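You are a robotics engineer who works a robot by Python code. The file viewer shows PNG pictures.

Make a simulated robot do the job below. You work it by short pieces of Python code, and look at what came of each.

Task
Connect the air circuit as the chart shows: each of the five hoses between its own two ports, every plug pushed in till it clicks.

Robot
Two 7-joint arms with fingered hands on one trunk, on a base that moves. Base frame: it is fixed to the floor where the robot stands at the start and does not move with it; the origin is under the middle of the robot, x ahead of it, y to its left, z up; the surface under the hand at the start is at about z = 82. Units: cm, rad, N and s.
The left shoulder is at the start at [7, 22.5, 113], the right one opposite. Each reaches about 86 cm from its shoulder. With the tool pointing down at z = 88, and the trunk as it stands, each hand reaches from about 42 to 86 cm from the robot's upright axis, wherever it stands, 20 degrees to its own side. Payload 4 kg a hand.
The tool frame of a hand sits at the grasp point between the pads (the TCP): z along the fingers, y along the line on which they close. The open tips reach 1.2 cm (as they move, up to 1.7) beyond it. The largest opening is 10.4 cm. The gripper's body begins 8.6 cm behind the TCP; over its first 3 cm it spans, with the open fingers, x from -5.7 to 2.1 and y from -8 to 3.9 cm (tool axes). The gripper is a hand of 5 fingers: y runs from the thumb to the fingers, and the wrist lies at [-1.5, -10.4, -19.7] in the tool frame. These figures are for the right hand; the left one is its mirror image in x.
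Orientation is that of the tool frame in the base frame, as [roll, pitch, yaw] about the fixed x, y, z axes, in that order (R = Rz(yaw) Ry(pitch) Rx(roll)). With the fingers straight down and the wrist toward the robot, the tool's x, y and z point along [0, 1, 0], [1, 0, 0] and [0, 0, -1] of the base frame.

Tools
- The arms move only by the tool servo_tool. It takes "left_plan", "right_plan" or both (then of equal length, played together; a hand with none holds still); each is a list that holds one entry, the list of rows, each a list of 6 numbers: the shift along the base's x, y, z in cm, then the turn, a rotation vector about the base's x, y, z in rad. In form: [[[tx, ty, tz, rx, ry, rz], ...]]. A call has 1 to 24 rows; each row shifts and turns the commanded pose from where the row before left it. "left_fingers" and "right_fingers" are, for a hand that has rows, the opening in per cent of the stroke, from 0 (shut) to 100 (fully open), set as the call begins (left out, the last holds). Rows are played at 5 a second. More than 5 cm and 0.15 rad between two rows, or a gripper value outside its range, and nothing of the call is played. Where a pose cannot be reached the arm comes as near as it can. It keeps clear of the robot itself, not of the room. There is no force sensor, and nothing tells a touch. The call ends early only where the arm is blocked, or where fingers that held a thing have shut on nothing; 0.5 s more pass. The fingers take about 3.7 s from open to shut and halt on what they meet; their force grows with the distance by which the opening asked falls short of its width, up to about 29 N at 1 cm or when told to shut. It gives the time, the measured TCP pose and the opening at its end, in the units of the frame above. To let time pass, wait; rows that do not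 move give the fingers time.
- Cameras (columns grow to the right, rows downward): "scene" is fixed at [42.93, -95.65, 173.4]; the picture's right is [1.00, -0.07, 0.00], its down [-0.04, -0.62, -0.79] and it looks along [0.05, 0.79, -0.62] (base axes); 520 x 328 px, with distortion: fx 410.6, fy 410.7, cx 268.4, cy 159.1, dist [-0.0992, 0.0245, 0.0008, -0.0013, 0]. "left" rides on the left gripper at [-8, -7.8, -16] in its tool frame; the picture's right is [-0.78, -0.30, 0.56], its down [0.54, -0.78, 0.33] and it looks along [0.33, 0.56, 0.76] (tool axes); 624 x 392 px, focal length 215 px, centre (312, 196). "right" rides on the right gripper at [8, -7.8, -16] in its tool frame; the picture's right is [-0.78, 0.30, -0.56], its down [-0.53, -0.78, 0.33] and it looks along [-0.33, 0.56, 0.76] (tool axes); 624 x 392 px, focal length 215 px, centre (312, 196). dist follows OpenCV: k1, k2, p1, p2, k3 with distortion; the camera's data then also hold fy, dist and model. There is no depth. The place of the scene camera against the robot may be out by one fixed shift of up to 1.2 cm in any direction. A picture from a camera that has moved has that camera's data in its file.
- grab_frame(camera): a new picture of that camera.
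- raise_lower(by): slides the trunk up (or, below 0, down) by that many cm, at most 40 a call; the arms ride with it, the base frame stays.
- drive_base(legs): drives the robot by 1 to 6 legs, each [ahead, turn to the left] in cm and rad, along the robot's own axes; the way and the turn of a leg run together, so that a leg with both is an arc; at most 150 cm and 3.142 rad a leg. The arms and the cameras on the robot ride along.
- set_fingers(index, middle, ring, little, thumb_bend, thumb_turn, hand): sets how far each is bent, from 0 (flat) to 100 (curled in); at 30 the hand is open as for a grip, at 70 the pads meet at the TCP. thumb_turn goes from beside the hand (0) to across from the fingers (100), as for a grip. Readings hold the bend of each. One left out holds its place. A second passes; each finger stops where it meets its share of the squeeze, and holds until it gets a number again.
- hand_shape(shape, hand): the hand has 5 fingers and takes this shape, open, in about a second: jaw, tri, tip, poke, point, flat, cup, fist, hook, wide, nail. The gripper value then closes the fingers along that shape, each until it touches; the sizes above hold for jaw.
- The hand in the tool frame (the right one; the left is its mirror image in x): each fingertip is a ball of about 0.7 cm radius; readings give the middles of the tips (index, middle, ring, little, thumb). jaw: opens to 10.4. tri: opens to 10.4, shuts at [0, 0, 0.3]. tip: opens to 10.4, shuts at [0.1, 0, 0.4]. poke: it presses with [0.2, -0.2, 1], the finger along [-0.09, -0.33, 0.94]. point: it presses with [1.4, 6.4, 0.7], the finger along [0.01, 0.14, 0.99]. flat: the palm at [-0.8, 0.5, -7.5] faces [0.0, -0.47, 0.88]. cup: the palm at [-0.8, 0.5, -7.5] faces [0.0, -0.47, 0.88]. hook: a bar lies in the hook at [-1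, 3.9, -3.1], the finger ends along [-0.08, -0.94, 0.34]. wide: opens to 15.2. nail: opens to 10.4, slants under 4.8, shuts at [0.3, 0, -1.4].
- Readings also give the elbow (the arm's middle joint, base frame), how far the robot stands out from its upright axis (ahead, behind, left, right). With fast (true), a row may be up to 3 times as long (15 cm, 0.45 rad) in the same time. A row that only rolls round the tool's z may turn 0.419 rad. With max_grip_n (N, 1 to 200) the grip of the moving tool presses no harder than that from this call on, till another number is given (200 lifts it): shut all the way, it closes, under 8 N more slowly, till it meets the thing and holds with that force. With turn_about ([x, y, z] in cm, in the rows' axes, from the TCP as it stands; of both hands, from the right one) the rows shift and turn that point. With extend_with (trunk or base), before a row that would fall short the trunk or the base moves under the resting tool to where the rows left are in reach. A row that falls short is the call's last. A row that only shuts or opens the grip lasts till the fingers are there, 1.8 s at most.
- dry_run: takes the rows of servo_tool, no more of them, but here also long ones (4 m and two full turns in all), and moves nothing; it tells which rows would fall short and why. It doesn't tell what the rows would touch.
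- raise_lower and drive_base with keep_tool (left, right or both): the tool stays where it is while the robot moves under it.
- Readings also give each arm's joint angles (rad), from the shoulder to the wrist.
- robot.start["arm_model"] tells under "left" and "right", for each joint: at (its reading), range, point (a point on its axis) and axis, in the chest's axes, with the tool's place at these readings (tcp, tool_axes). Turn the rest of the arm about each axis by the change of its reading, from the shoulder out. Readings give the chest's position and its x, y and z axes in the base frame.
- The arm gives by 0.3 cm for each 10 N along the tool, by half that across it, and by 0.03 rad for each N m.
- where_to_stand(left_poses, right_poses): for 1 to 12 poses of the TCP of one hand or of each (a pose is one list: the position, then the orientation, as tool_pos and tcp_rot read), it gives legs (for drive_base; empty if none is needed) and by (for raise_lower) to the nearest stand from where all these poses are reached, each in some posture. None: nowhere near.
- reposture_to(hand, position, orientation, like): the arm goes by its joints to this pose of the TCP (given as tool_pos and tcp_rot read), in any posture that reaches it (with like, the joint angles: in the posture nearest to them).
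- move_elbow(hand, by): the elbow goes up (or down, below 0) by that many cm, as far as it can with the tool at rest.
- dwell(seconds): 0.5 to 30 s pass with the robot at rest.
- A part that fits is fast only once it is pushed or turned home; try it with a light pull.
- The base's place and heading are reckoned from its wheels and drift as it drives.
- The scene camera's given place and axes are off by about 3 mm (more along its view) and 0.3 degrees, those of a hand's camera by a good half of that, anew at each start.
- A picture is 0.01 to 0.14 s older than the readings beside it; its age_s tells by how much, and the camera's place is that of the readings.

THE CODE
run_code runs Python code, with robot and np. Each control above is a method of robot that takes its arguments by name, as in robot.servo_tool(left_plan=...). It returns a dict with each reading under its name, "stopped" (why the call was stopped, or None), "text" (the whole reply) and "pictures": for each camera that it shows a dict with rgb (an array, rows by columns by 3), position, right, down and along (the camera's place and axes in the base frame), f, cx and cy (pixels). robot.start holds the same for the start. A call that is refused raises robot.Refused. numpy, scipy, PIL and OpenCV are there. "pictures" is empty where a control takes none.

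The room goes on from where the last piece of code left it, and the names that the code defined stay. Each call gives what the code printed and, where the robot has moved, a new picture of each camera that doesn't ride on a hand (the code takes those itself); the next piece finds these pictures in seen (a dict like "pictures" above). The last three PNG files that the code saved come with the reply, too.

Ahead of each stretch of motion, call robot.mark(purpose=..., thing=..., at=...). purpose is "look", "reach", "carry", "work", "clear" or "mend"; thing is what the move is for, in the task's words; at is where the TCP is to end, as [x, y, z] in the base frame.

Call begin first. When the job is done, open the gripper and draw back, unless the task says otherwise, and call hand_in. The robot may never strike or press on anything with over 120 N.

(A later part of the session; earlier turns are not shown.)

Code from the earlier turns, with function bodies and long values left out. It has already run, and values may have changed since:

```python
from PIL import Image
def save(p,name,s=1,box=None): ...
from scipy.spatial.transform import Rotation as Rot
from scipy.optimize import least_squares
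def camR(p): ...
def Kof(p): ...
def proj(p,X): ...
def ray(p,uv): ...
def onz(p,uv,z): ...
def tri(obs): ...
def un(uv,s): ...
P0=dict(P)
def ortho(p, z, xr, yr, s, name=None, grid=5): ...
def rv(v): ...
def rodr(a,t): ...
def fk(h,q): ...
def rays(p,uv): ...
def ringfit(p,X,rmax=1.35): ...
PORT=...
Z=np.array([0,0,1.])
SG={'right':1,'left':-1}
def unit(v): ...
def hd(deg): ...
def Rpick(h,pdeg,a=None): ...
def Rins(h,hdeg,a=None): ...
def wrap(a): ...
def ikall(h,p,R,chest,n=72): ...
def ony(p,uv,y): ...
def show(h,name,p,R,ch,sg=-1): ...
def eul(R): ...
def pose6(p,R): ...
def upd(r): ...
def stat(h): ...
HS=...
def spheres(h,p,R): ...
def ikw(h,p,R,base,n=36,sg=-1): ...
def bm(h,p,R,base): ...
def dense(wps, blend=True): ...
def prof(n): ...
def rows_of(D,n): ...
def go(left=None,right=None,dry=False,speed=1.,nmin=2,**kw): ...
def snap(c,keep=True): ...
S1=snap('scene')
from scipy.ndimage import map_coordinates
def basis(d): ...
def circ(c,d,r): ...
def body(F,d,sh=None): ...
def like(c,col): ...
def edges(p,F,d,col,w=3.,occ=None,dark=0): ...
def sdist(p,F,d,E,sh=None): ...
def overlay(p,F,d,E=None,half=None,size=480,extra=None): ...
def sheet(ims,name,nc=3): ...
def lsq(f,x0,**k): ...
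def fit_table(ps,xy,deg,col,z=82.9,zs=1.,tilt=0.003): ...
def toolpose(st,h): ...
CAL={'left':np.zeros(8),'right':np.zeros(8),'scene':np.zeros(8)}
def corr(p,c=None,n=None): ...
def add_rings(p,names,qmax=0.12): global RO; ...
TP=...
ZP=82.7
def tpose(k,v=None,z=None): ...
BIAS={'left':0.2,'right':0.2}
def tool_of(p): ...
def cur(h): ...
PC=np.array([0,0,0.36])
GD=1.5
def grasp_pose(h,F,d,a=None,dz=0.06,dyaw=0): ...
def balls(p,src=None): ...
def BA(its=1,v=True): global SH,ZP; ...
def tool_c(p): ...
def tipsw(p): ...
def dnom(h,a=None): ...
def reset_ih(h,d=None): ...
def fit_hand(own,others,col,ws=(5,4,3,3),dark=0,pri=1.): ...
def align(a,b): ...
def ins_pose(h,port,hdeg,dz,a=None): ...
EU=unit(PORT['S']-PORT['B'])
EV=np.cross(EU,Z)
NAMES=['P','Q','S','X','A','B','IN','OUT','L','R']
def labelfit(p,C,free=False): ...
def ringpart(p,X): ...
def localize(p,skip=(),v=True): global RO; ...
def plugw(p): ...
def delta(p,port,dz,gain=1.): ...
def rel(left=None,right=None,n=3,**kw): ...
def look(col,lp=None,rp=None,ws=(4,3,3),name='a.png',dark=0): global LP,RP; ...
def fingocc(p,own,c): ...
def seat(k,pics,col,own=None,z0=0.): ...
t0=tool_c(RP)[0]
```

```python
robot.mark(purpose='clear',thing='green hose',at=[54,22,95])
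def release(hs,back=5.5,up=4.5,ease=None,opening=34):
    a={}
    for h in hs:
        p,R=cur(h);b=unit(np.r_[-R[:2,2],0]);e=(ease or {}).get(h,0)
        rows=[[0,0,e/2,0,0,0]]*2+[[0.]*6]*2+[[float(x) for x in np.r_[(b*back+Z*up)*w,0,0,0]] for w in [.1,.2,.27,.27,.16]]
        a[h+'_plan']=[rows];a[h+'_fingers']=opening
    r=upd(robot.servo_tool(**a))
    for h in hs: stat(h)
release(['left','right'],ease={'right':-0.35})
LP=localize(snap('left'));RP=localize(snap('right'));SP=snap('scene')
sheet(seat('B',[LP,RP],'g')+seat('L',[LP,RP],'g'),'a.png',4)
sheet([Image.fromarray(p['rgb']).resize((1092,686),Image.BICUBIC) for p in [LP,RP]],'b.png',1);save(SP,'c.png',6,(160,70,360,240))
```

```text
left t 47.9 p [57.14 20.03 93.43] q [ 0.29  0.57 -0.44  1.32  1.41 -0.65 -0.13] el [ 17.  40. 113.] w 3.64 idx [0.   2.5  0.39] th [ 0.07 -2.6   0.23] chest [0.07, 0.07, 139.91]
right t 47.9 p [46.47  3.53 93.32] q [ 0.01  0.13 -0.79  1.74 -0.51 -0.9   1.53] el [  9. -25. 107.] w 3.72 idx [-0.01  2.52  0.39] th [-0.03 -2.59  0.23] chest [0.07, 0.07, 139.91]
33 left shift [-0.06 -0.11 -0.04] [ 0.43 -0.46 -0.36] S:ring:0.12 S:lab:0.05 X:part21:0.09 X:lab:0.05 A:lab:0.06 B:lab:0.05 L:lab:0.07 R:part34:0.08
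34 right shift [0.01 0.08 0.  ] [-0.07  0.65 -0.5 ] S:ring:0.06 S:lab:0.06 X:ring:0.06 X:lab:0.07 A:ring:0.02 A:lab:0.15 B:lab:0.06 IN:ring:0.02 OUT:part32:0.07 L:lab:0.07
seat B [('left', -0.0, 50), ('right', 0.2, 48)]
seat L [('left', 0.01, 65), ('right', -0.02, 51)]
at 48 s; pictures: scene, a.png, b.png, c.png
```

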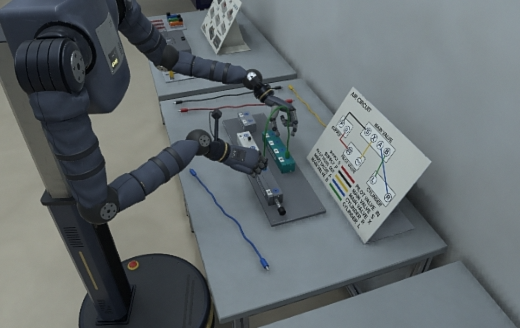

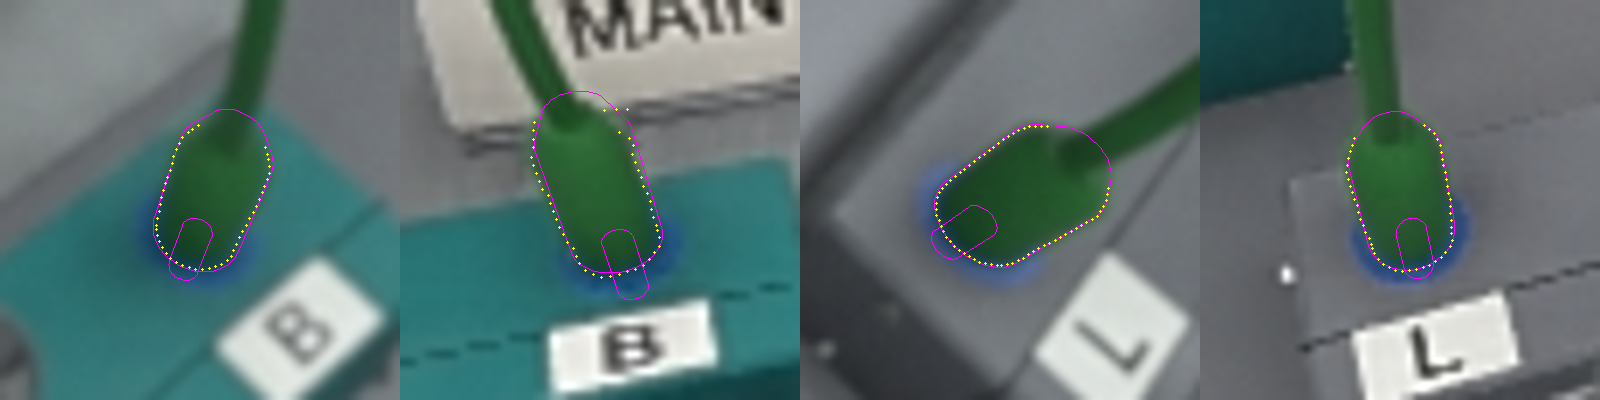

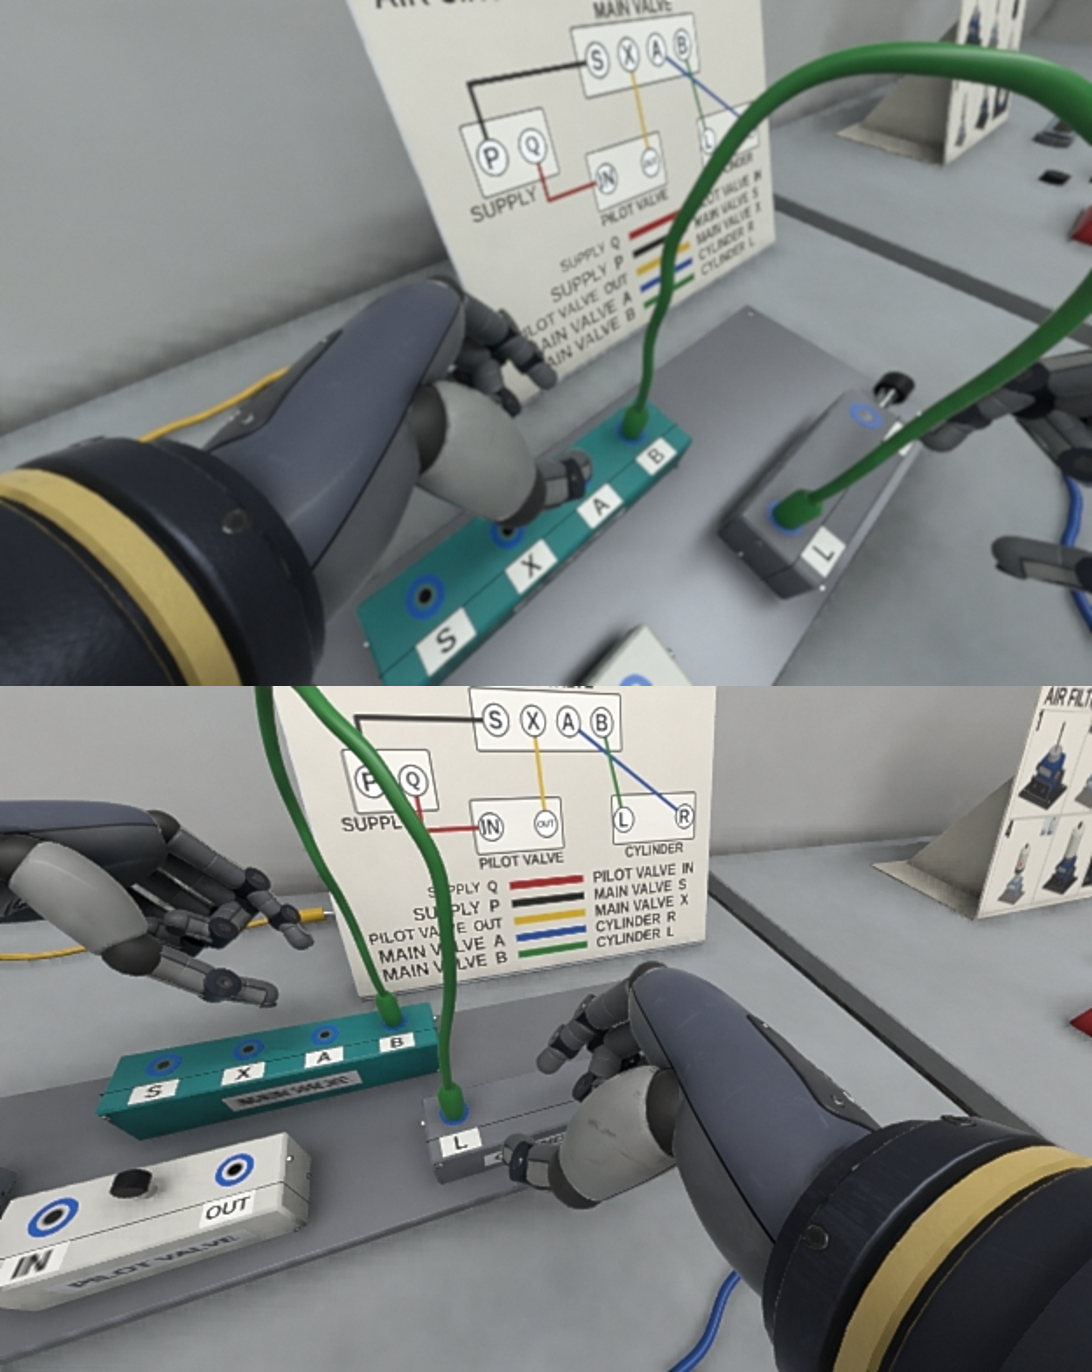

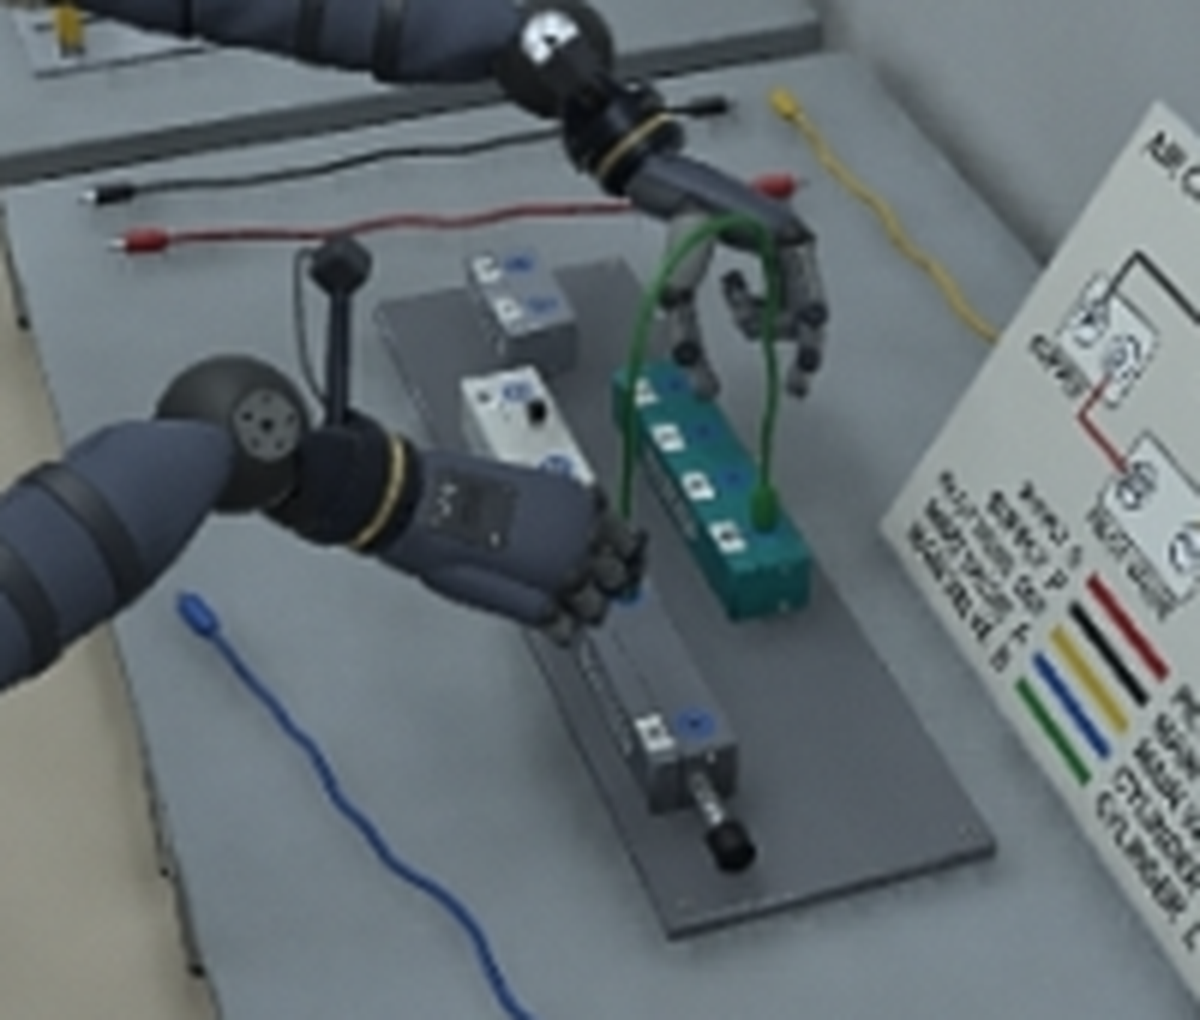

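```python
from scipy.ndimage import distance_transform_edt
from scipy.spatial import cKDTree
# scene camera from rings
im=S1['rgb'].astype(float);g=im[...,2]-im[...,1];ob=[]
for k in NAMES:
    c=proj(corr(S1),PORT[k])[0]
    for it in range(3):
        u,v=np.round(c).astype(int);w=g[v-4:v+5,u-5:u+6];w=np.maximum(0,w-(np.median(w)+w.max())/2.3);U,V=np.meshgrid(np.arange(u-5,u+6),np.arange(v-4,v+5));c=np.array([(w*U).sum(),(w*V).sum()])/w.sum()
    ob.append(c)
s=lsq(lambda c:np.r_[(proj(corr(S1,np.r_[c,0,0]),[PORT[k] for k in NAMES])-ob).ravel()/.2,c[:3]/.7,c[3:]/.005],np.zeros(6));CAL['scene']=np.r_[s.x,0,0];print(s.x,np.std(s.fun[:20])*.2)
HOSE={}
def trace(col,A,B,pics,init=None,n=25,L=41.,dA=Z,dB=Z):
    if init is None:
        t=np.linspace(0,np.pi,n);sp=np.linalg.norm(A-B);H=np.sqrt(max(2*(L/np.pi)**2-sp*sp/4,4));init=A+(B-A)*((1-np.cos(t))/2)[:,None]+Z*H*np.sin(t)[:,None]
        l=np.r_[0,np.cumsum(np.linalg.norm(np.diff(init,axis=0),axis=1))];init=np.c_[[np.interp(np.linspace(0,l[-1],n),l,init[:,i]) for i in range(3)]].T
    C=[corr(p) for p in pics];D=[distance_transform_edt(like(p['rgb'].astype(float),col)<(0.25 if p['cam']=='scene' else 0.33)) for p in pics]
    def f(x):
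        X=np.r_[[A],x.reshape(-1,3),[B]];r=[]
        for c,d in zip(C,D):
            uv=proj(c,X);ok=(uv[:,0]>0)&(uv[:,1]>0)&(uv[:,0]<d.shape[1]-1)&(uv[:,1]<d.shape[0]-1)
            e=map_coordinates(d,[uv[:,1],uv[:,0]],order=1,mode='nearest')*((X-c['position'])@c['along'])/c['f'];r.append(ok*np.sqrt(np.log1p((e/1.5)**2))*1.5)
        Y=np.r_[[A-dA*L/(n-1)],X,[B-dB*L/(n-1)]];l=np.linalg.norm(np.diff(X,axis=0),axis=1)
        return np.r_[np.concatenate(r),np.diff(Y,2,axis=0).ravel()*1.0,(l-l.mean())*4,(l.sum()-L)*.5]
    s=least_squares(f,init[1:-1].ravel(),diff_step=1e-4,max_nfev=60);X=np.r_[[A],s.x.reshape(-1,3),[B]]
    print(col,'len',np.linalg.norm(np.diff(X,axis=0),axis=1).sum().round(1),'res',np.abs(s.fun[:n*len(C)]).mean().round(2),X[::2].round(1).tolist());return X
HOSE['g']=trace('g',PORT['B']+3*Z,PORT['L']+3*Z,[LP,RP,SP])
def uvz(X): X=np.atleast_2d(X)-PORT['L'];return np.c_[X@EU,X@EV,X[:,2]+PORT['L'][2]]
print({k:uvz(PORT[k])[0,:2].round(1).tolist() for k in NAMES})
BOX=[(-20,2.6,-3.3,1.8,87.4),(9.9,23.1,-3.3,1.8,87.4),(15.5,17.5,-1,1.5,88.6),(0.4,20.6,6,11.1,87.4),(26.9,37.1,1,6.1,87.4),(-19.5,39.5,-4.6,13,83)]
HS2=np.r_[HS,[[0,2.4,.4,.75],[0,-2.5,.3,.8],[0,3.6,-1.2,.9],[0.2,4.6,-3.6,1.1],[0,-3.4,-1.8,1.0],[0,-4,-4.2,1.2],[4,-8.5,-17,1.5]]];HS2[0,3]=2.3;HS2[1,3]=4.5;HS2[2,3]=4.4
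HN=['cam','wrist','flange','palm','thbase','mcp1','mcp4','dip2','dip3','dip4','pip3','pip4','pip2','itip','ttip','idip','ipip','tip2','tmp','stalk']
ct=tri([(corr(P0['right']),un((1082,291),2.5)),(corr(S1),un((1294,485),3))])[0];cb=tri([(corr(P0['right']),un((556,363),2.5)),(corr(S1),un((920,475),3))])[0];print('chart',uvz(ct),uvz(cb))
CT,CB=uvz(ct)[0],uvz(cb)[0]
def sph(h,p,R):
    S=HS2.copy();S[:,0]*=SG[h];return S[:,:3]@R.T+p,S[:,3]
def clear(h,p,R):
    c,r=sph(h,p,R);u=uvz(c);o={'table':c[:,2]-82.13-r}
    o['box']=np.min([np.linalg.norm(np.c_[np.maximum(0,np.maximum(b[0]-u[:,0],u[:,0]-b[1])),np.maximum(0,np.maximum(b[2]-u[:,1],u[:,1]-b[3])),np.maximum(0,u[:,2]-b[4])],axis=1) for b in BOX],axis=0)-r
    e=CT[1:]-CB[1:];s=np.clip((u[:,1:]-CB[1:])@e/(e@e),0,1);o['chart']=np.hypot(np.linalg.norm(u[:,1:]-CB[1:]-s[:,None]*e,axis=1),np.maximum(0,np.maximum(u[:,0]-CB[0],CT[0]-u[:,0])))-r
    o['wall']=40-u[:,1]-r
    for k,X in HOSE.items():
        Y=np.r_[X,(X[1:]+X[:-1])/2,X[[0,-1]]-1.5*Z];o['hose '+k]=cKDTree(Y).query(c)[0]-r-.35
    return {k:(float(v.min()),HN[v.argmin()]) for k,v in o.items()}
def check(left=None,right=None,start=None,lim=3.):
    D={h:dense([(start or {}).get(h) or cur(h)]+list(w)) if w else None for h,w in [('left',left),('right',right)]};fix={h:(start or {}).get(h) or cur(h) for h in D if D[h] is None};best={}
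    for i in list(range(0,400,8))+[399]:
        ps={h:fix[h] if D[h] is None else (D[h][1][i],D[h][2][i].as_matrix()) for h in D}
        for h in D:
            if D[h] is None: continue
            for k,(v,n) in clear(h,*ps[h]).items():
                if v<best.get((h,k),(99,))[0]: best[(h,k)]=(v,n,i)
        (a,ra),(b,rb)=sph('left',*ps['left']),sph('right',*ps['right']);M=np.linalg.norm(a[:,None]-b,axis=2)-ra[:,None]-rb;j=np.unravel_index(M.argmin(),M.shape)
        if M.min()<best.get(('both','hands'),(99,))[0]: best[('both','hands')]=(M.min(),HN[j[0]]+'/'+HN[j[1]],i)
    print('clear:','; '.join('%s %s %.1f %s @%.2f'%(h,k,v[0],v[1],v[2]/399) for (h,k),v in best.items() if v[0]<lim))
GL=grasp_pose('left',*tpose('b1'));GR=grasp_pose('right',*tpose('b2'))
pl,Rl=cur('left');pr,Rr=cur('right')
def mid(R0,R1,t): return rv(Rot.from_matrix(R1@R0.T).as_rotvec()*t)@R0
WL=[([44,23,98],mid(Rl,GL[1],.3)),([30,17,93],mid(Rl,GL[1],.85)),(GL[0]+3.5*Z,GL[1])];WRr=[([45,-5,97],mid(Rr,GR[1],.25)),([46.5,-22,93],mid(Rr,GR[1],.85)),(GR[0]+3.5*Z,GR[1])]
check(WL+[GL],WRr+[GR]);r=go(WL+[GL],WRr+[GR],dry=True)
```

```text
[ 0.19 -0.21  0.29  0.   -0.    0.  ] 0.15422063344601852
g len 41.6 res 0.19 [[57.3, 14.0, 90.4], [57.2, 14.1, 93.8], [57.4, 15.0, 97.2], [57.4, 15.4, 100.7], [57.2, 15.2, 104.1], [56.1, 14.0, 107.0], [53.6, 12.0, 108.1], [51.3, 9.8, 106.8], [49.8, 8.2, 104.1], [49.2, 7.7, 100.8], [49.1, 7.9, 97.3], [49.2, 8.4, 93.8], [49.2, 8.6, 90.4]]
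{'P': [34.5, 4.3], 'Q': [29.5, 4.3], 'S': [18.0, 9.3], 'X': [13.0, 9.3], 'A': [8.0, 9.3], 'B': [3.0, 9.3], 'IN': [20.5, -0.0], 'OUT': [12.5, -0.0], 'L': [0.0, 0.0], 'R': [-11.0, 0.0]}
chart [[-35.67  33.45 108.63]] [[ 6.42 18.42 82.48]]
clear: left table 0.0 itip @1.00; right table 0.0 itip @1.00; both hands 1.4 cam/cam @0.88
16 every row is in reach
left fingertips at the last pose, as now bent (base frame): [[27.2, 14.6, 82.8], [26.3, 10.4, 86.8], [25.8, 10.6, 88.6], [25.6, 10.8, 89.8], [22.9, 11.9, 82.9]]
right fingertips at the last pose, as now bent (base frame): [[49.3, -24.9, 82.8], [45.3, -23.0, 86.9], [45.3, -23.7, 88.6], [45.3, -23.9, 89.9], [44.6, -26.8, 82.9]]
at 48 s; pictures: scene
```

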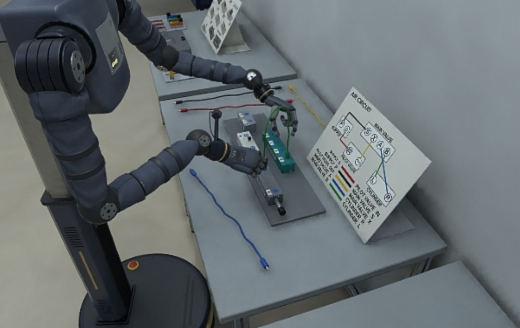

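```python
robot.mark(purpose='reach',thing='blue hose plugs',at=[float(x) for x in GL[0]])
r=go(WL,WRr)
def rel_table(p,k,own=True):
    # plug on the table as this camera sees it (height known)
    x,ims=fit_table([corr(p)],TP[k][:2],np.degrees(TP[k][2]),k[0],z=ZP,zs=0.003);print('   was',TP[k][:2],np.degrees(TP[k][2]).round(1));return x,ims
LP=snap('left');RP=snap('right');xl,i1=rel_table(LP,'b1');xr,i2=rel_table(RP,'b2');sheet(i1+i2,'a.png')
```

```text
left err [-0.15  0.03  0.  ] [0.001, -0.0, 0.003]
left t 51.4 p [25.06 13.29 86.65] q [-0.12 -0.02 -0.9   1.49 -0.95 -2.01  1.  ] el [  4.  20. 107.] w 3.64 idx [0.   2.5  0.39] th [ 0.07 -2.6   0.23] chest [0.07, 0.03, 139.88]
right err [-0.18  0.1   0.05] [0.005, 0.0, -0.001]
right t 51.4 p [ 46.8  -25.41  86.7 ] q [ 0.24  0.61 -1.1   1.64 -0.56 -1.19  0.67] el [ 15. -40. 113.] w 3.72 idx [-0.01  2.52  0.39] th [-0.03 -2.59  0.23] chest [0.07, 0.03, 139.88]
b c [24.96 14.   82.85] deg 119.0 tilt 0.0 [(59, 0.13, 0.18)]
   was [24.93 13.75] 120.2
b c [ 47.12 -26.15  82.85] deg -66.7 tilt 0.0 [(58, 0.2, 0.17)]
   was [ 47.21 -26.04] -66.6
at 51 s; pictures: scene, a.png
```

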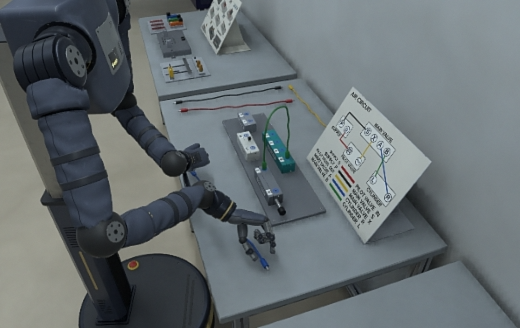

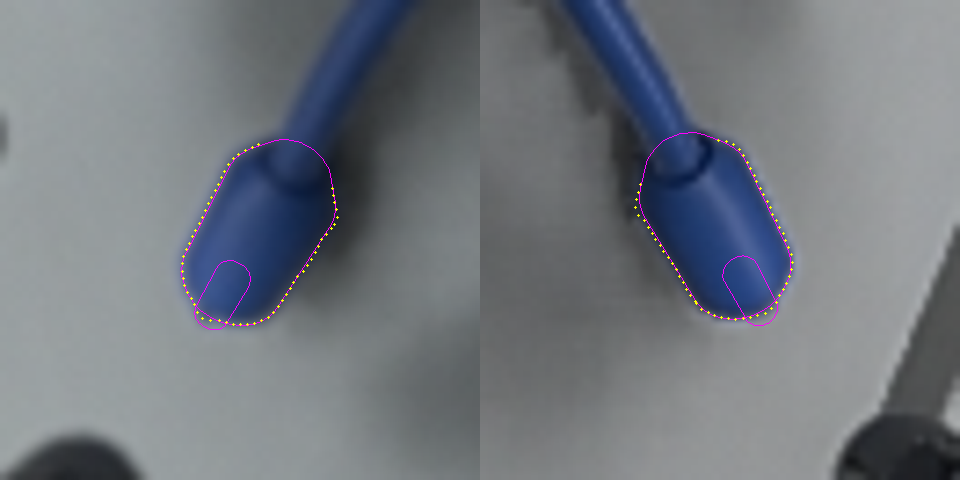

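```python
GL=grasp_pose('left',*tpose('b1'),dz=0.05);GR=grasp_pose('right',*tpose('b2'),dz=0.08)
r=go([GL],[GR],nmin=4)
def at_grasp(p,k,sz=600):
    # where the plug lies in the tool frame; place along the view is held by the prior
    q=corr(p);F0_,d0=tpose(k);par=lambda x:(F0_+x[:3],rv([0,0,x[3]])@d0);x=np.zeros(4)
    for w in [4,3,3]:
        E=edges(q,*par(x),k[0],w);x=lsq(lambda x:np.r_[(sdist(q,*par(x),E)-BIAS[p['cam']])/.9,x[:3]/.1,x[3]/.02],x,loss='soft_l1',f_scale=1.).x
    F,d=par(x);t,R=tool_c(p);off=F-GD*d-(t+R@PC);print(p['cam'],'plug minus pinch',off,len(E))
    return off,overlay(q,F,d,E,extra=balls(q,p),half=45,size=sz)
LP=snap('left');RP=snap('right');ol,i1=at_grasp(LP,'b1');or_,i2=at_grasp(RP,'b2');sheet([i1,i2],'a.png')
```

```text
left err [ 0.16 -0.   -0.09] [-0.002, -0.003, 0.003]
left t 52.7 p [25.38 13.26 83.05] q [-0.07 -0.03 -0.92  1.34 -0.87 -1.96  1.11] el [  6.  20. 107.] w 3.64 idx [0.   2.5  0.39] th [ 0.02 -2.47  0.23] chest [-0.08, -0.05, 140.0]
right err [-0.04  0.08  0.01] [-0.006, -0.0, 0.0]
right t 52.7 p [ 46.94 -25.44  83.18] q [ 0.23  0.55 -1.11  1.49 -0.63 -1.12  0.74] el [ 15. -38. 112.] w 3.72 idx [-0.01  2.52  0.39] th [-0.03 -2.59  0.23] chest [-0.08, -0.05, 140.0]
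left plug minus pinch [-0.12  0.04  0.01] 58
right plug minus pinch [ 0.03 -0.12 -0.02] 58
at 53 s; pictures: scene, a.png
```

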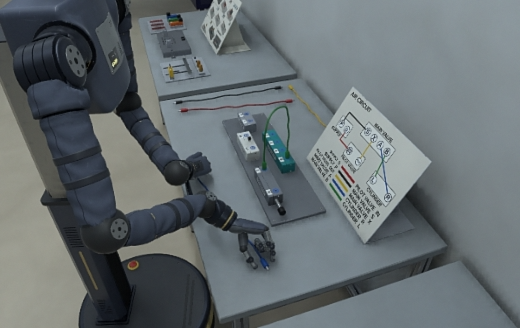

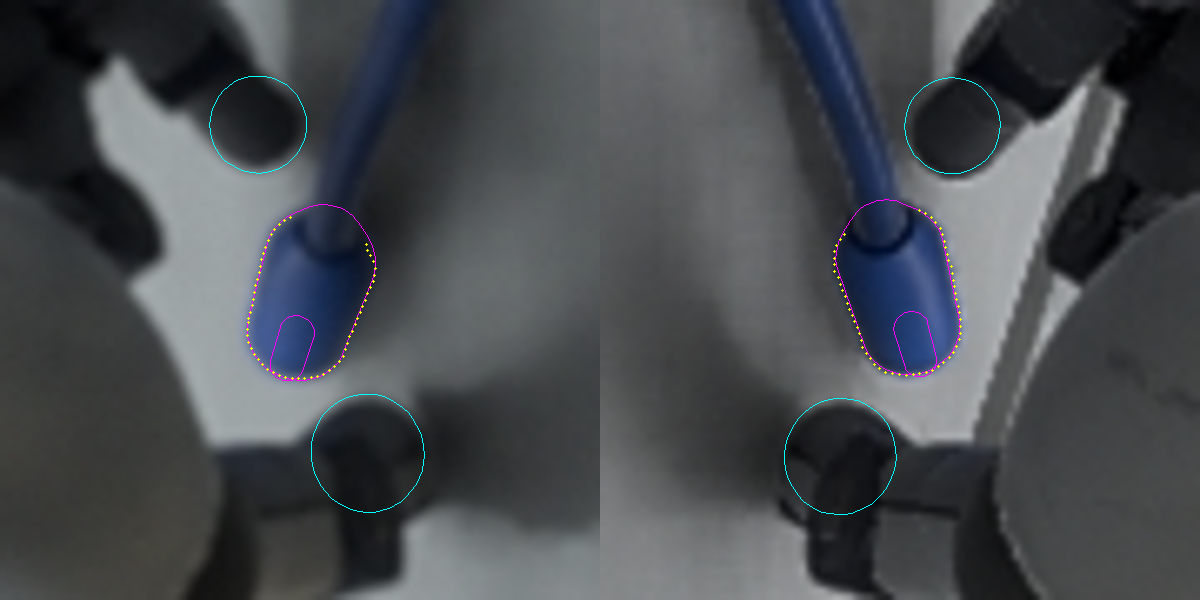

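```python
def close(ol=None,or_=None):
    a={}
    for h,o in [('left',ol),('right',or_)]:
        if o is not None: a[h+'_plan']=[[[float(x) for x in np.r_[o,0,0,0]]]+[[0]*6]*4];a[h+'_fingers']=0
    r=upd(robot.servo_tool(**a))
    for h in SG:
        if h+'_plan' in a: stat(h);reset_ih(h)
close([-0.05,0,0.08],[0,-0.05,0.07])
LP=snap('left');RP=snap('right')
sheet([overlay(corr(LP),*tpose('b1'),extra=balls(corr(LP),LP),half=45,size=600),overlay(corr(RP),*tpose('b2'),extra=balls(corr(RP),RP),half=45,size=600)],'a.png')
pl,Rl=cur('left');pr,Rr=cur('right');LB=rv([0,np.radians(12),0]);RL=Rins('left',-100);RR=Rins('right',92)
WL=[(pl+[1,-1,3.5],rv([0,0,-.12])@Rl),([38,19,97],Rins('left',-75)),([50,22,100],RL),([58.3,20.3,99],LB@RL),([58.3,19.6,93.5],LB@RL)]
WRr=[(pr+[-0.5,2,3.5],Rr),([43,-9,97],Rins('right',105)),([50,-4,100],RR),([56,-3,99],LB@RR),([55,-2.5,93.5],LB@RR)]
check(WL,WRr);r=go(WL,WRr,dry=True)
```

```text
right t 55.4 p [ 47.13 -25.6   83.04] q [ 0.24  0.55 -1.11  1.49 -0.63 -1.12  0.74] el [ 15. -38. 112.] w 0.9 idx [0.05 0.81 0.37] th [-0.06 -1.5   0.33] chest [-0.08, -0.01, 139.99]
left t 55.4 p [25.37 13.26 83.12] q [-0.07 -0.03 -0.92  1.34 -0.87 -1.96  1.11] el [  6.  20. 107.] w 0.7 idx [-0.11  1.07  0.37] th [ 0.06 -1.27  0.29] chest [-0.08, -0.01, 139.99]
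clear: left table -0.0 itip @0.00; right table -0.1 itip @0.00; both hands 0.8 cam/cam @0.08
22 every row is in reach
left fingertips at the last pose, as now bent (base frame): [[59.2, 18.9, 93.1], [59.5, 24.0, 97.0], [59.3, 25.6, 96.5], [59.5, 26.8, 96.0], [56.9, 19.5, 93.5]]
right fingertips at the last pose, as now bent (base frame): [[55.7, -2.3, 93.2], [55.6, -7.1, 97.3], [55.2, -8.8, 96.7], [55.2, -10.1, 96.4], [53.4, -2.5, 93.7]]
at 55 s; pictures: scene, a.png
```

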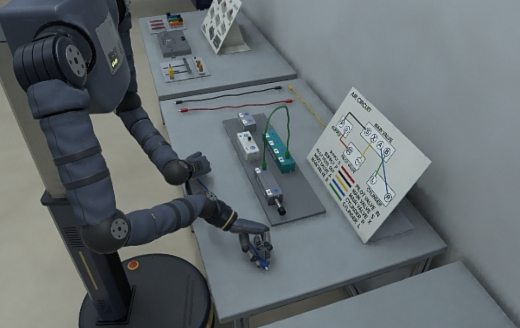

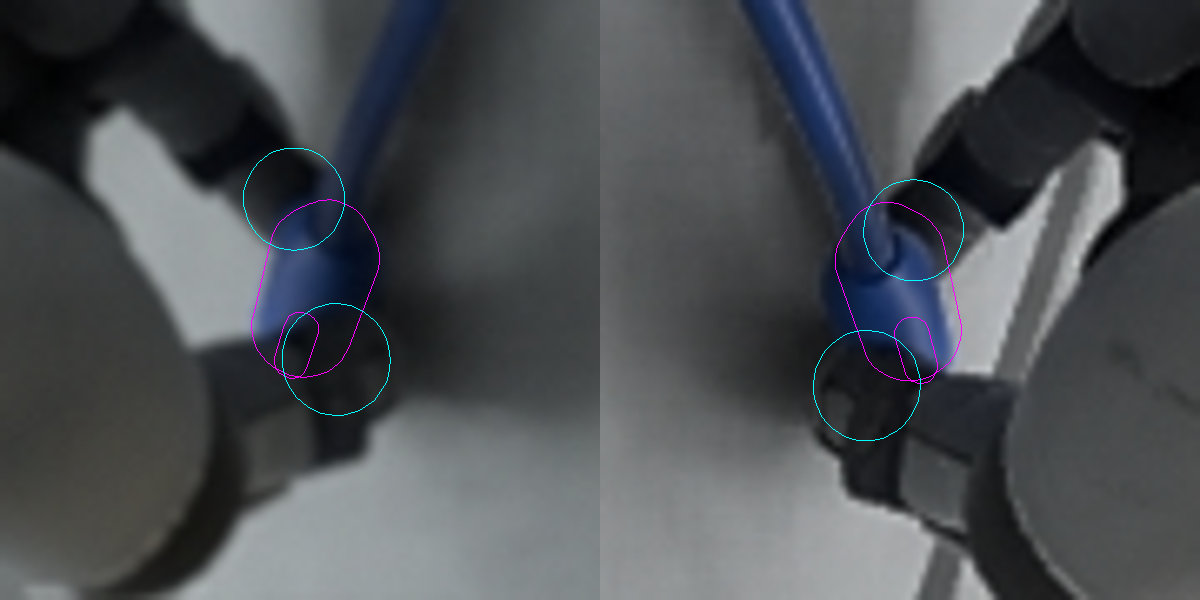

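```python
robot.mark(purpose='carry',thing='blue hose, to main valve A and cylinder R',at=[56,19.1,90.5])
WL=[(pl+[0.5,-0.5,3],rv([0,0,-.12])@Rl),([37,19,96],mid(Rl,Rins('left',-80),.8)),([47,21.5,100],Rins('left',-92))]
WRr=[(pr+[0,2,4],mid(Rr,Rins('right',105),.1)),([44,-9,96],mid(Rr,Rins('right',105),.8)),([47,-3,100],Rins('right',95))]
check(WL,WRr);r=go(WL,WRr,dry=True)
if 'every row' in r['text']:
    r=go(WL,WRr,speed=0.85);look('b','-','-',ws=(5,4,3,3));SP=snap('scene');save(SP,'c.png',5,(160,50,360,240))
    sheet([Image.fromarray(p['rgb']).resize((1092,686),Image.BICUBIC) for p in [LP,RP]],'b.png',1)
```

```text
clear: left table -0.0 itip @0.00; right table -0.1 itip @0.00; both hands 1.5 cam/cam @0.00
16 every row is in reach
left fingertips at the last pose, as now bent (base frame): [[48.0, 20.9, 99.8], [46.7, 25.9, 103.7], [46.5, 27.5, 103.1], [46.6, 28.8, 102.7], [45.6, 21.2, 99.7]]
right fingertips at the last pose, as now bent (base frame): [[47.7, -2.7, 99.9], [47.0, -7.6, 103.9], [46.9, -9.4, 103.2], [47.0, -10.7, 102.9], [45.4, -3.1, 99.9]]
left err [ 0.01 -0.08  0.15] [-0.001, -0.009, 0.006]
left t 59.5 p [ 47.02  21.36 100.17] q [ 0.09  1.01 -0.56  1.84  1.31 -0.45  0.47] el [ 10.  50. 122.] w 0.84 idx [-0.11  1.07  0.37] th [-0.05 -1.28  0.29] chest [0.06, 0.01, 139.9]
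right err [0.09 0.01 0.18] [0.001, -0.001, -0.001]
right t 59.5 p [ 47.1   -2.99 100.18] q [ 0.24  0.58 -0.74  1.89  0.62 -0.71  0.95] el [ 15. -40. 113.] w 0.93 idx [0.05 0.81 0.37] th [ 0.04 -1.48  0.24] chest [0.06, 0.01, 139.9]
42 left shift [-0.07 -0.21 -0.04] [ 0.25 -0.53 -0.1 ] B:lab:0.99 IN:ring:0.10 OUT:ring:0.07 L:lab:0.06 R:lab:0.19
43 right shift [ 0.02  0.06 -0.04] [-0.22 -0.53 -0.89] P:lab:0.10 S:lab:0.07 X:lab:0.06 A:lab:0.02 B:lab:0.08 IN:part19:0.07 OUT:part27:0.02 L:lab:0.04 R:part20:0.01
left tip [47.13 21.17 97.17] d [0.091, 0.082, -0.992] | tool F [ 0.96 -0.04  1.44] tip [1.84 0.06 2.25] a 43.0 side 4.5 gd 1.52 off [-0.06 -0.05  0.07] [(26, 0.74), (48, 0.28)]
right tip [46.51 -2.63 97.51] d [-0.044, 0.002, -0.999] | tool F [-0.72 -0.51  1.29] tip [-1.51 -0.57  2.19] a 48.3 side -2.6 gd 1.25 off [ 0.07 -0.12  0.06] [(33, 0.26), (53, 0.3)]
at 60 s; pictures: scene, a.png, c.png, b.png
```

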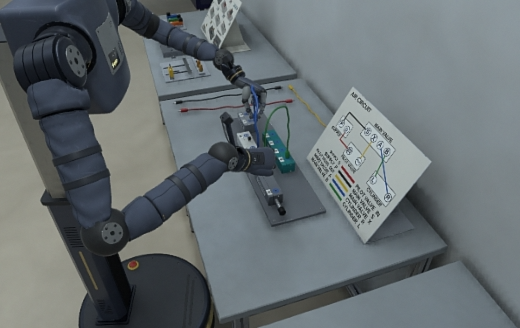

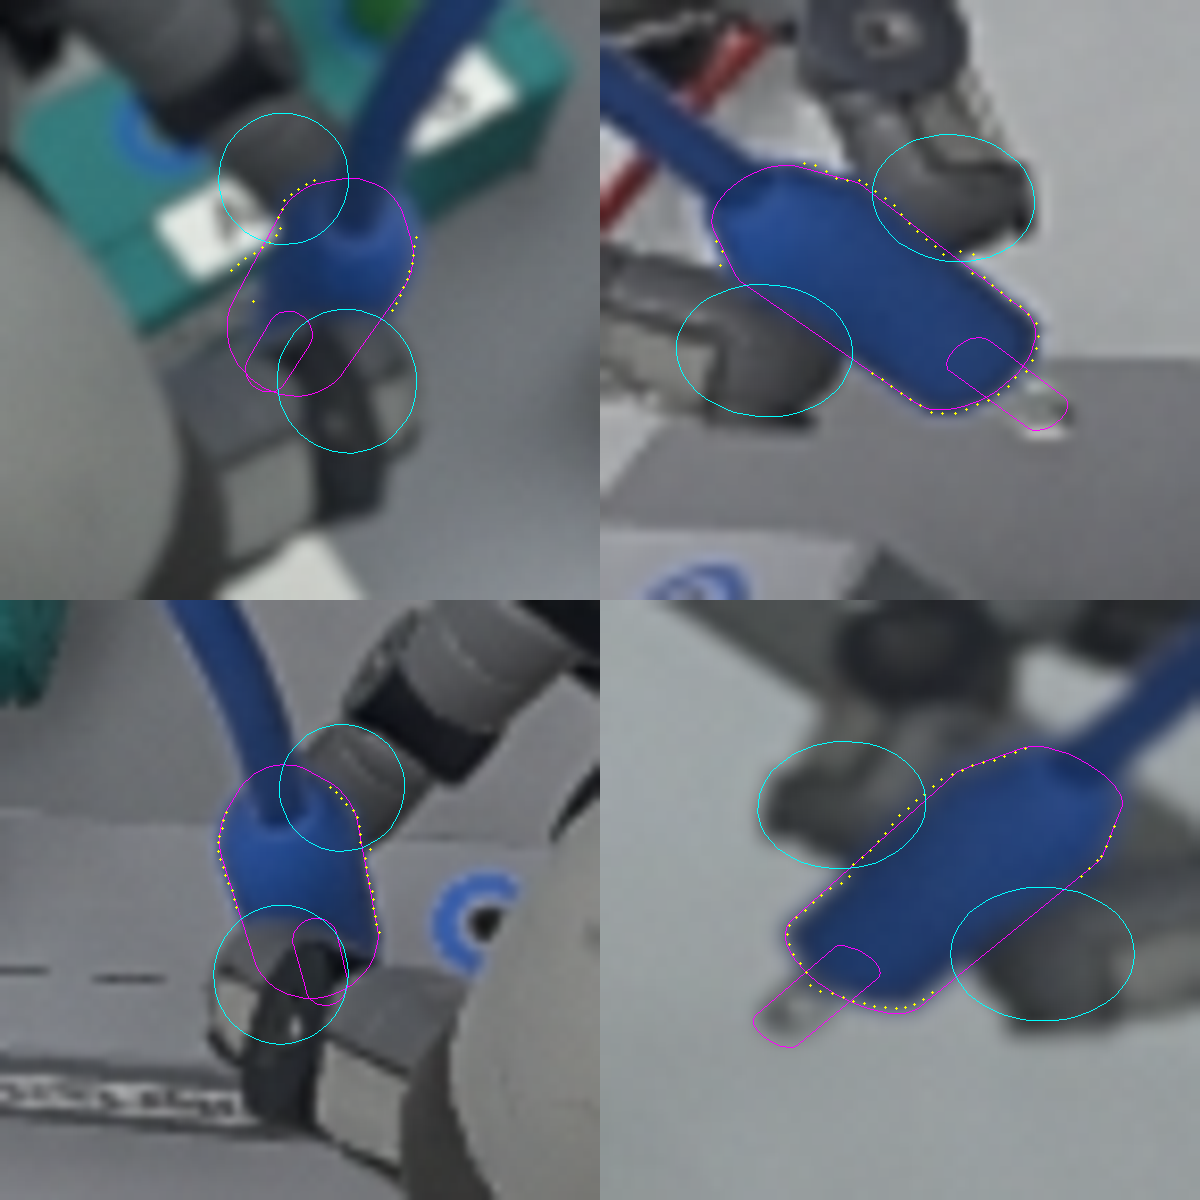

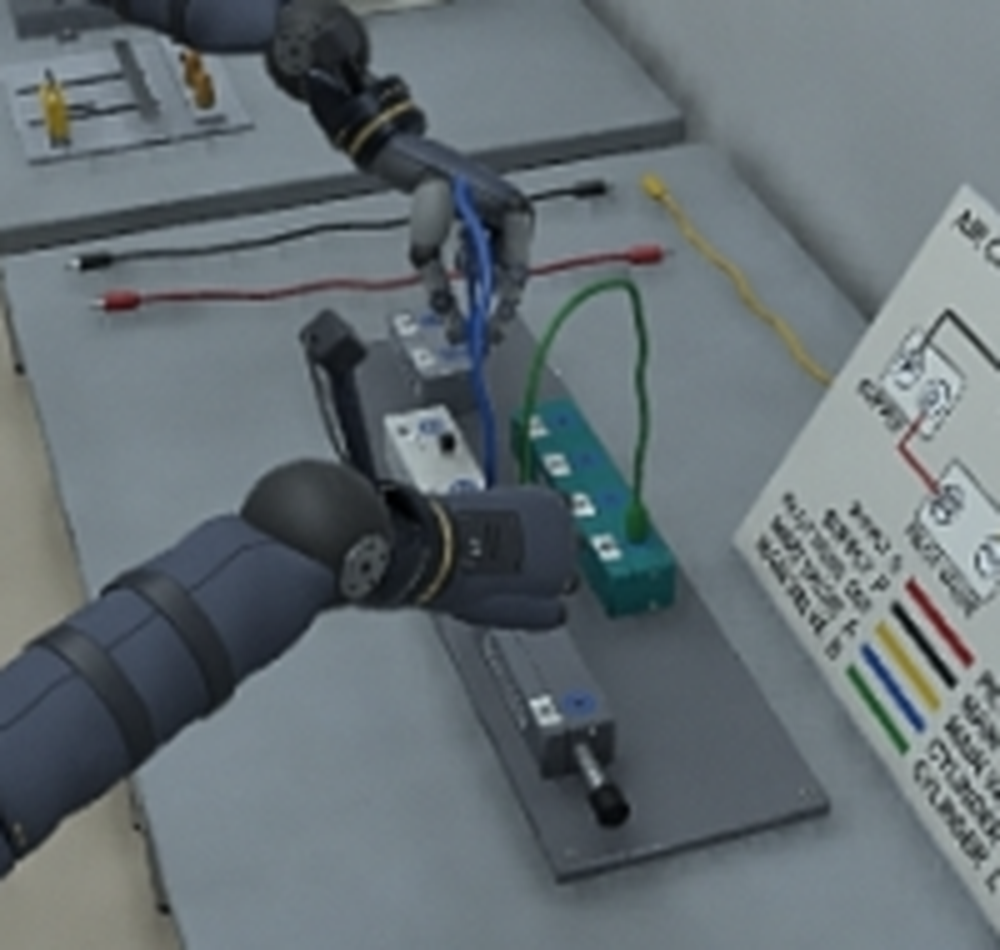

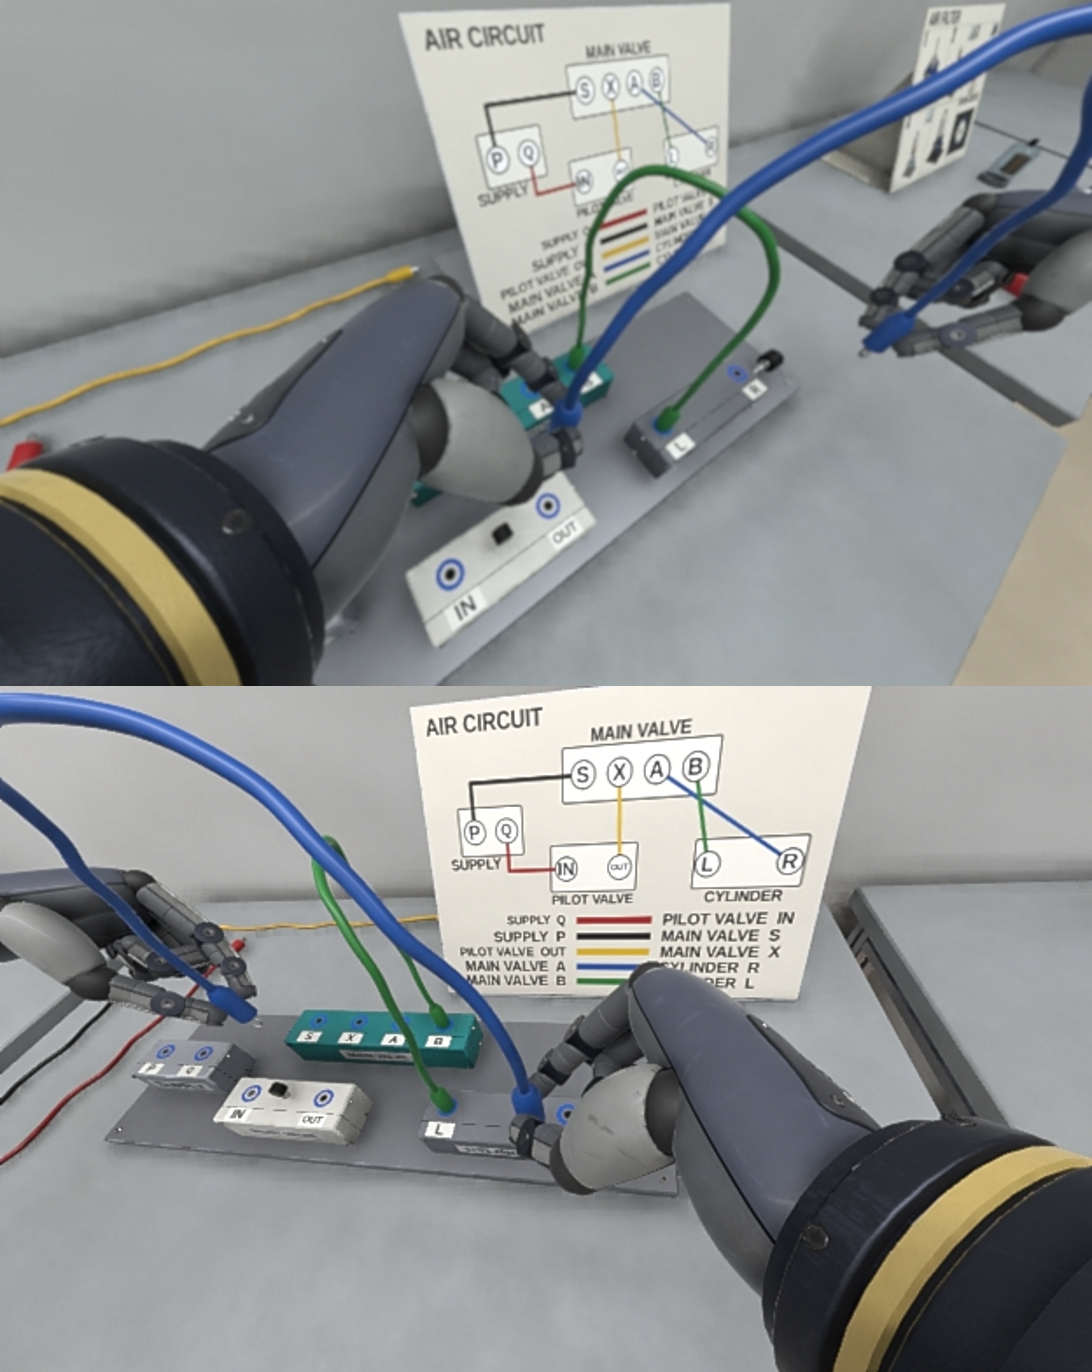

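```python
HL=ins_pose('left','A',-100,0.9);HR=ins_pose('right','R',92,0.9);LB=rv([0,np.radians(15),0])
WL=[([58.8,21,99.5],LB@HL[1]),([58.6,19.8,93],LB@HL[1]),HL];WRr=[([57,-3,99.5],LB@HR[1]),([56,-2.5,93],LB@HR[1]),HR]
check(WL,WRr);r=go(WL,WRr,dry=True)
if 'every row' in r['text']:
    r=go(WL,WRr,speed=0.65);look('b','A','R',ws=(5,4,3,3));SP=snap('scene');save(SP,'c.png',5,(160,50,360,240))
    sheet([Image.fromarray(p['rgb']).resize((1092,686),Image.BICUBIC) for p in [LP,RP]],'b.png',1)
```

```text
clear: left box 2.2 dip4 @1.00; right box 2.4 ttip @1.00
9 every row is in reach
left fingertips at the last pose, as now bent (base frame): [[57.0, 18.2, 91.0], [57.0, 23.8, 94.4], [57.1, 25.5, 93.8], [57.1, 26.6, 93.2], [54.7, 19.0, 91.0]]
right fingertips at the last pose, as now bent (base frame): [[53.2, -2.1, 90.6], [52.1, -7.0, 94.7], [52.1, -8.7, 94.1], [52.0, -10.0, 93.6], [50.9, -2.3, 90.7]]
left err [-0.22 -0.13 -0.05] [-0.002, 0.006, -0.004]
left t 63.2 p [56.02 19.06 91.09] q [ 0.43  0.56 -0.57  1.06  1.69 -0.82 -0.24] el [ 21.  39. 115.] w 0.82 idx [-0.11  1.07  0.37] th [-0.16 -1.3   0.28] chest [0.1, -0.03, 139.9]
right err [-0.09 -0.01 -0.03] [-0.0, -0.001, -0.001]
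right t 63.2 p [52.44 -2.28 90.9 ] q [ 0.28  0.41 -0.77  1.47  0.67 -0.45  0.73] el [ 17. -34. 111.] w 0.89 idx [0.05 0.81 0.37] th [ 0.02 -1.59  0.31] chest [0.1, -0.03, 139.9]
45 left shift [-0.02 -0.07  0.  ] [ 0.3  -0.57 -0.7 ] S:part24:0.28 S:lab:0.19 X:part18:0.16 X:lab:0.17 B:lab:0.19 OUT:part26:0.43 L:lab:0.12 R:part22:0.23 R:lab:0.11
46 right shift [0.02 0.13 0.1 ] [ 0.05  0.78 -0.41] Q:part24:0.02 S:part28:0.09 S:lab:0.13 X:lab:0.12 A:part28:0.22 A:lab:0.03 B:lab:0.00 IN:part32:0.05 OUT:ring:0.09 L:lab:0.07
left tip [55.23 18.39 88.39] d [-0.2, -0.052, -0.978] | tool F [ 0.72 -0.29  1.52] tip [ 1.52 -0.41  2.4 ] a 47.9 side -5.9 gd 1.47 off [-0.13 -0.02  0.11] [(30, 0.21), (49, 0.35)]
   >> A tip off [-0.77 -0.45  1.03] face off [-0.53 -0.39  2.2 ] lean 11.9
right tip [52.23 -1.71 88.31] d [0.091, 0.051, -0.995] | tool F [-0.71 -0.4   1.35] tip [-1.46 -0.34  2.28] a 51.0 side 2.7 gd 1.25 off [ 0.04 -0.07  0.04] [(34, 0.27), (53, 0.51)]
   >> R tip off [0.15 0.24 0.95] face off [0.04 0.18 2.14] lean 6.0
at 63 s; pictures: scene, a.png, c.png, b.png
```

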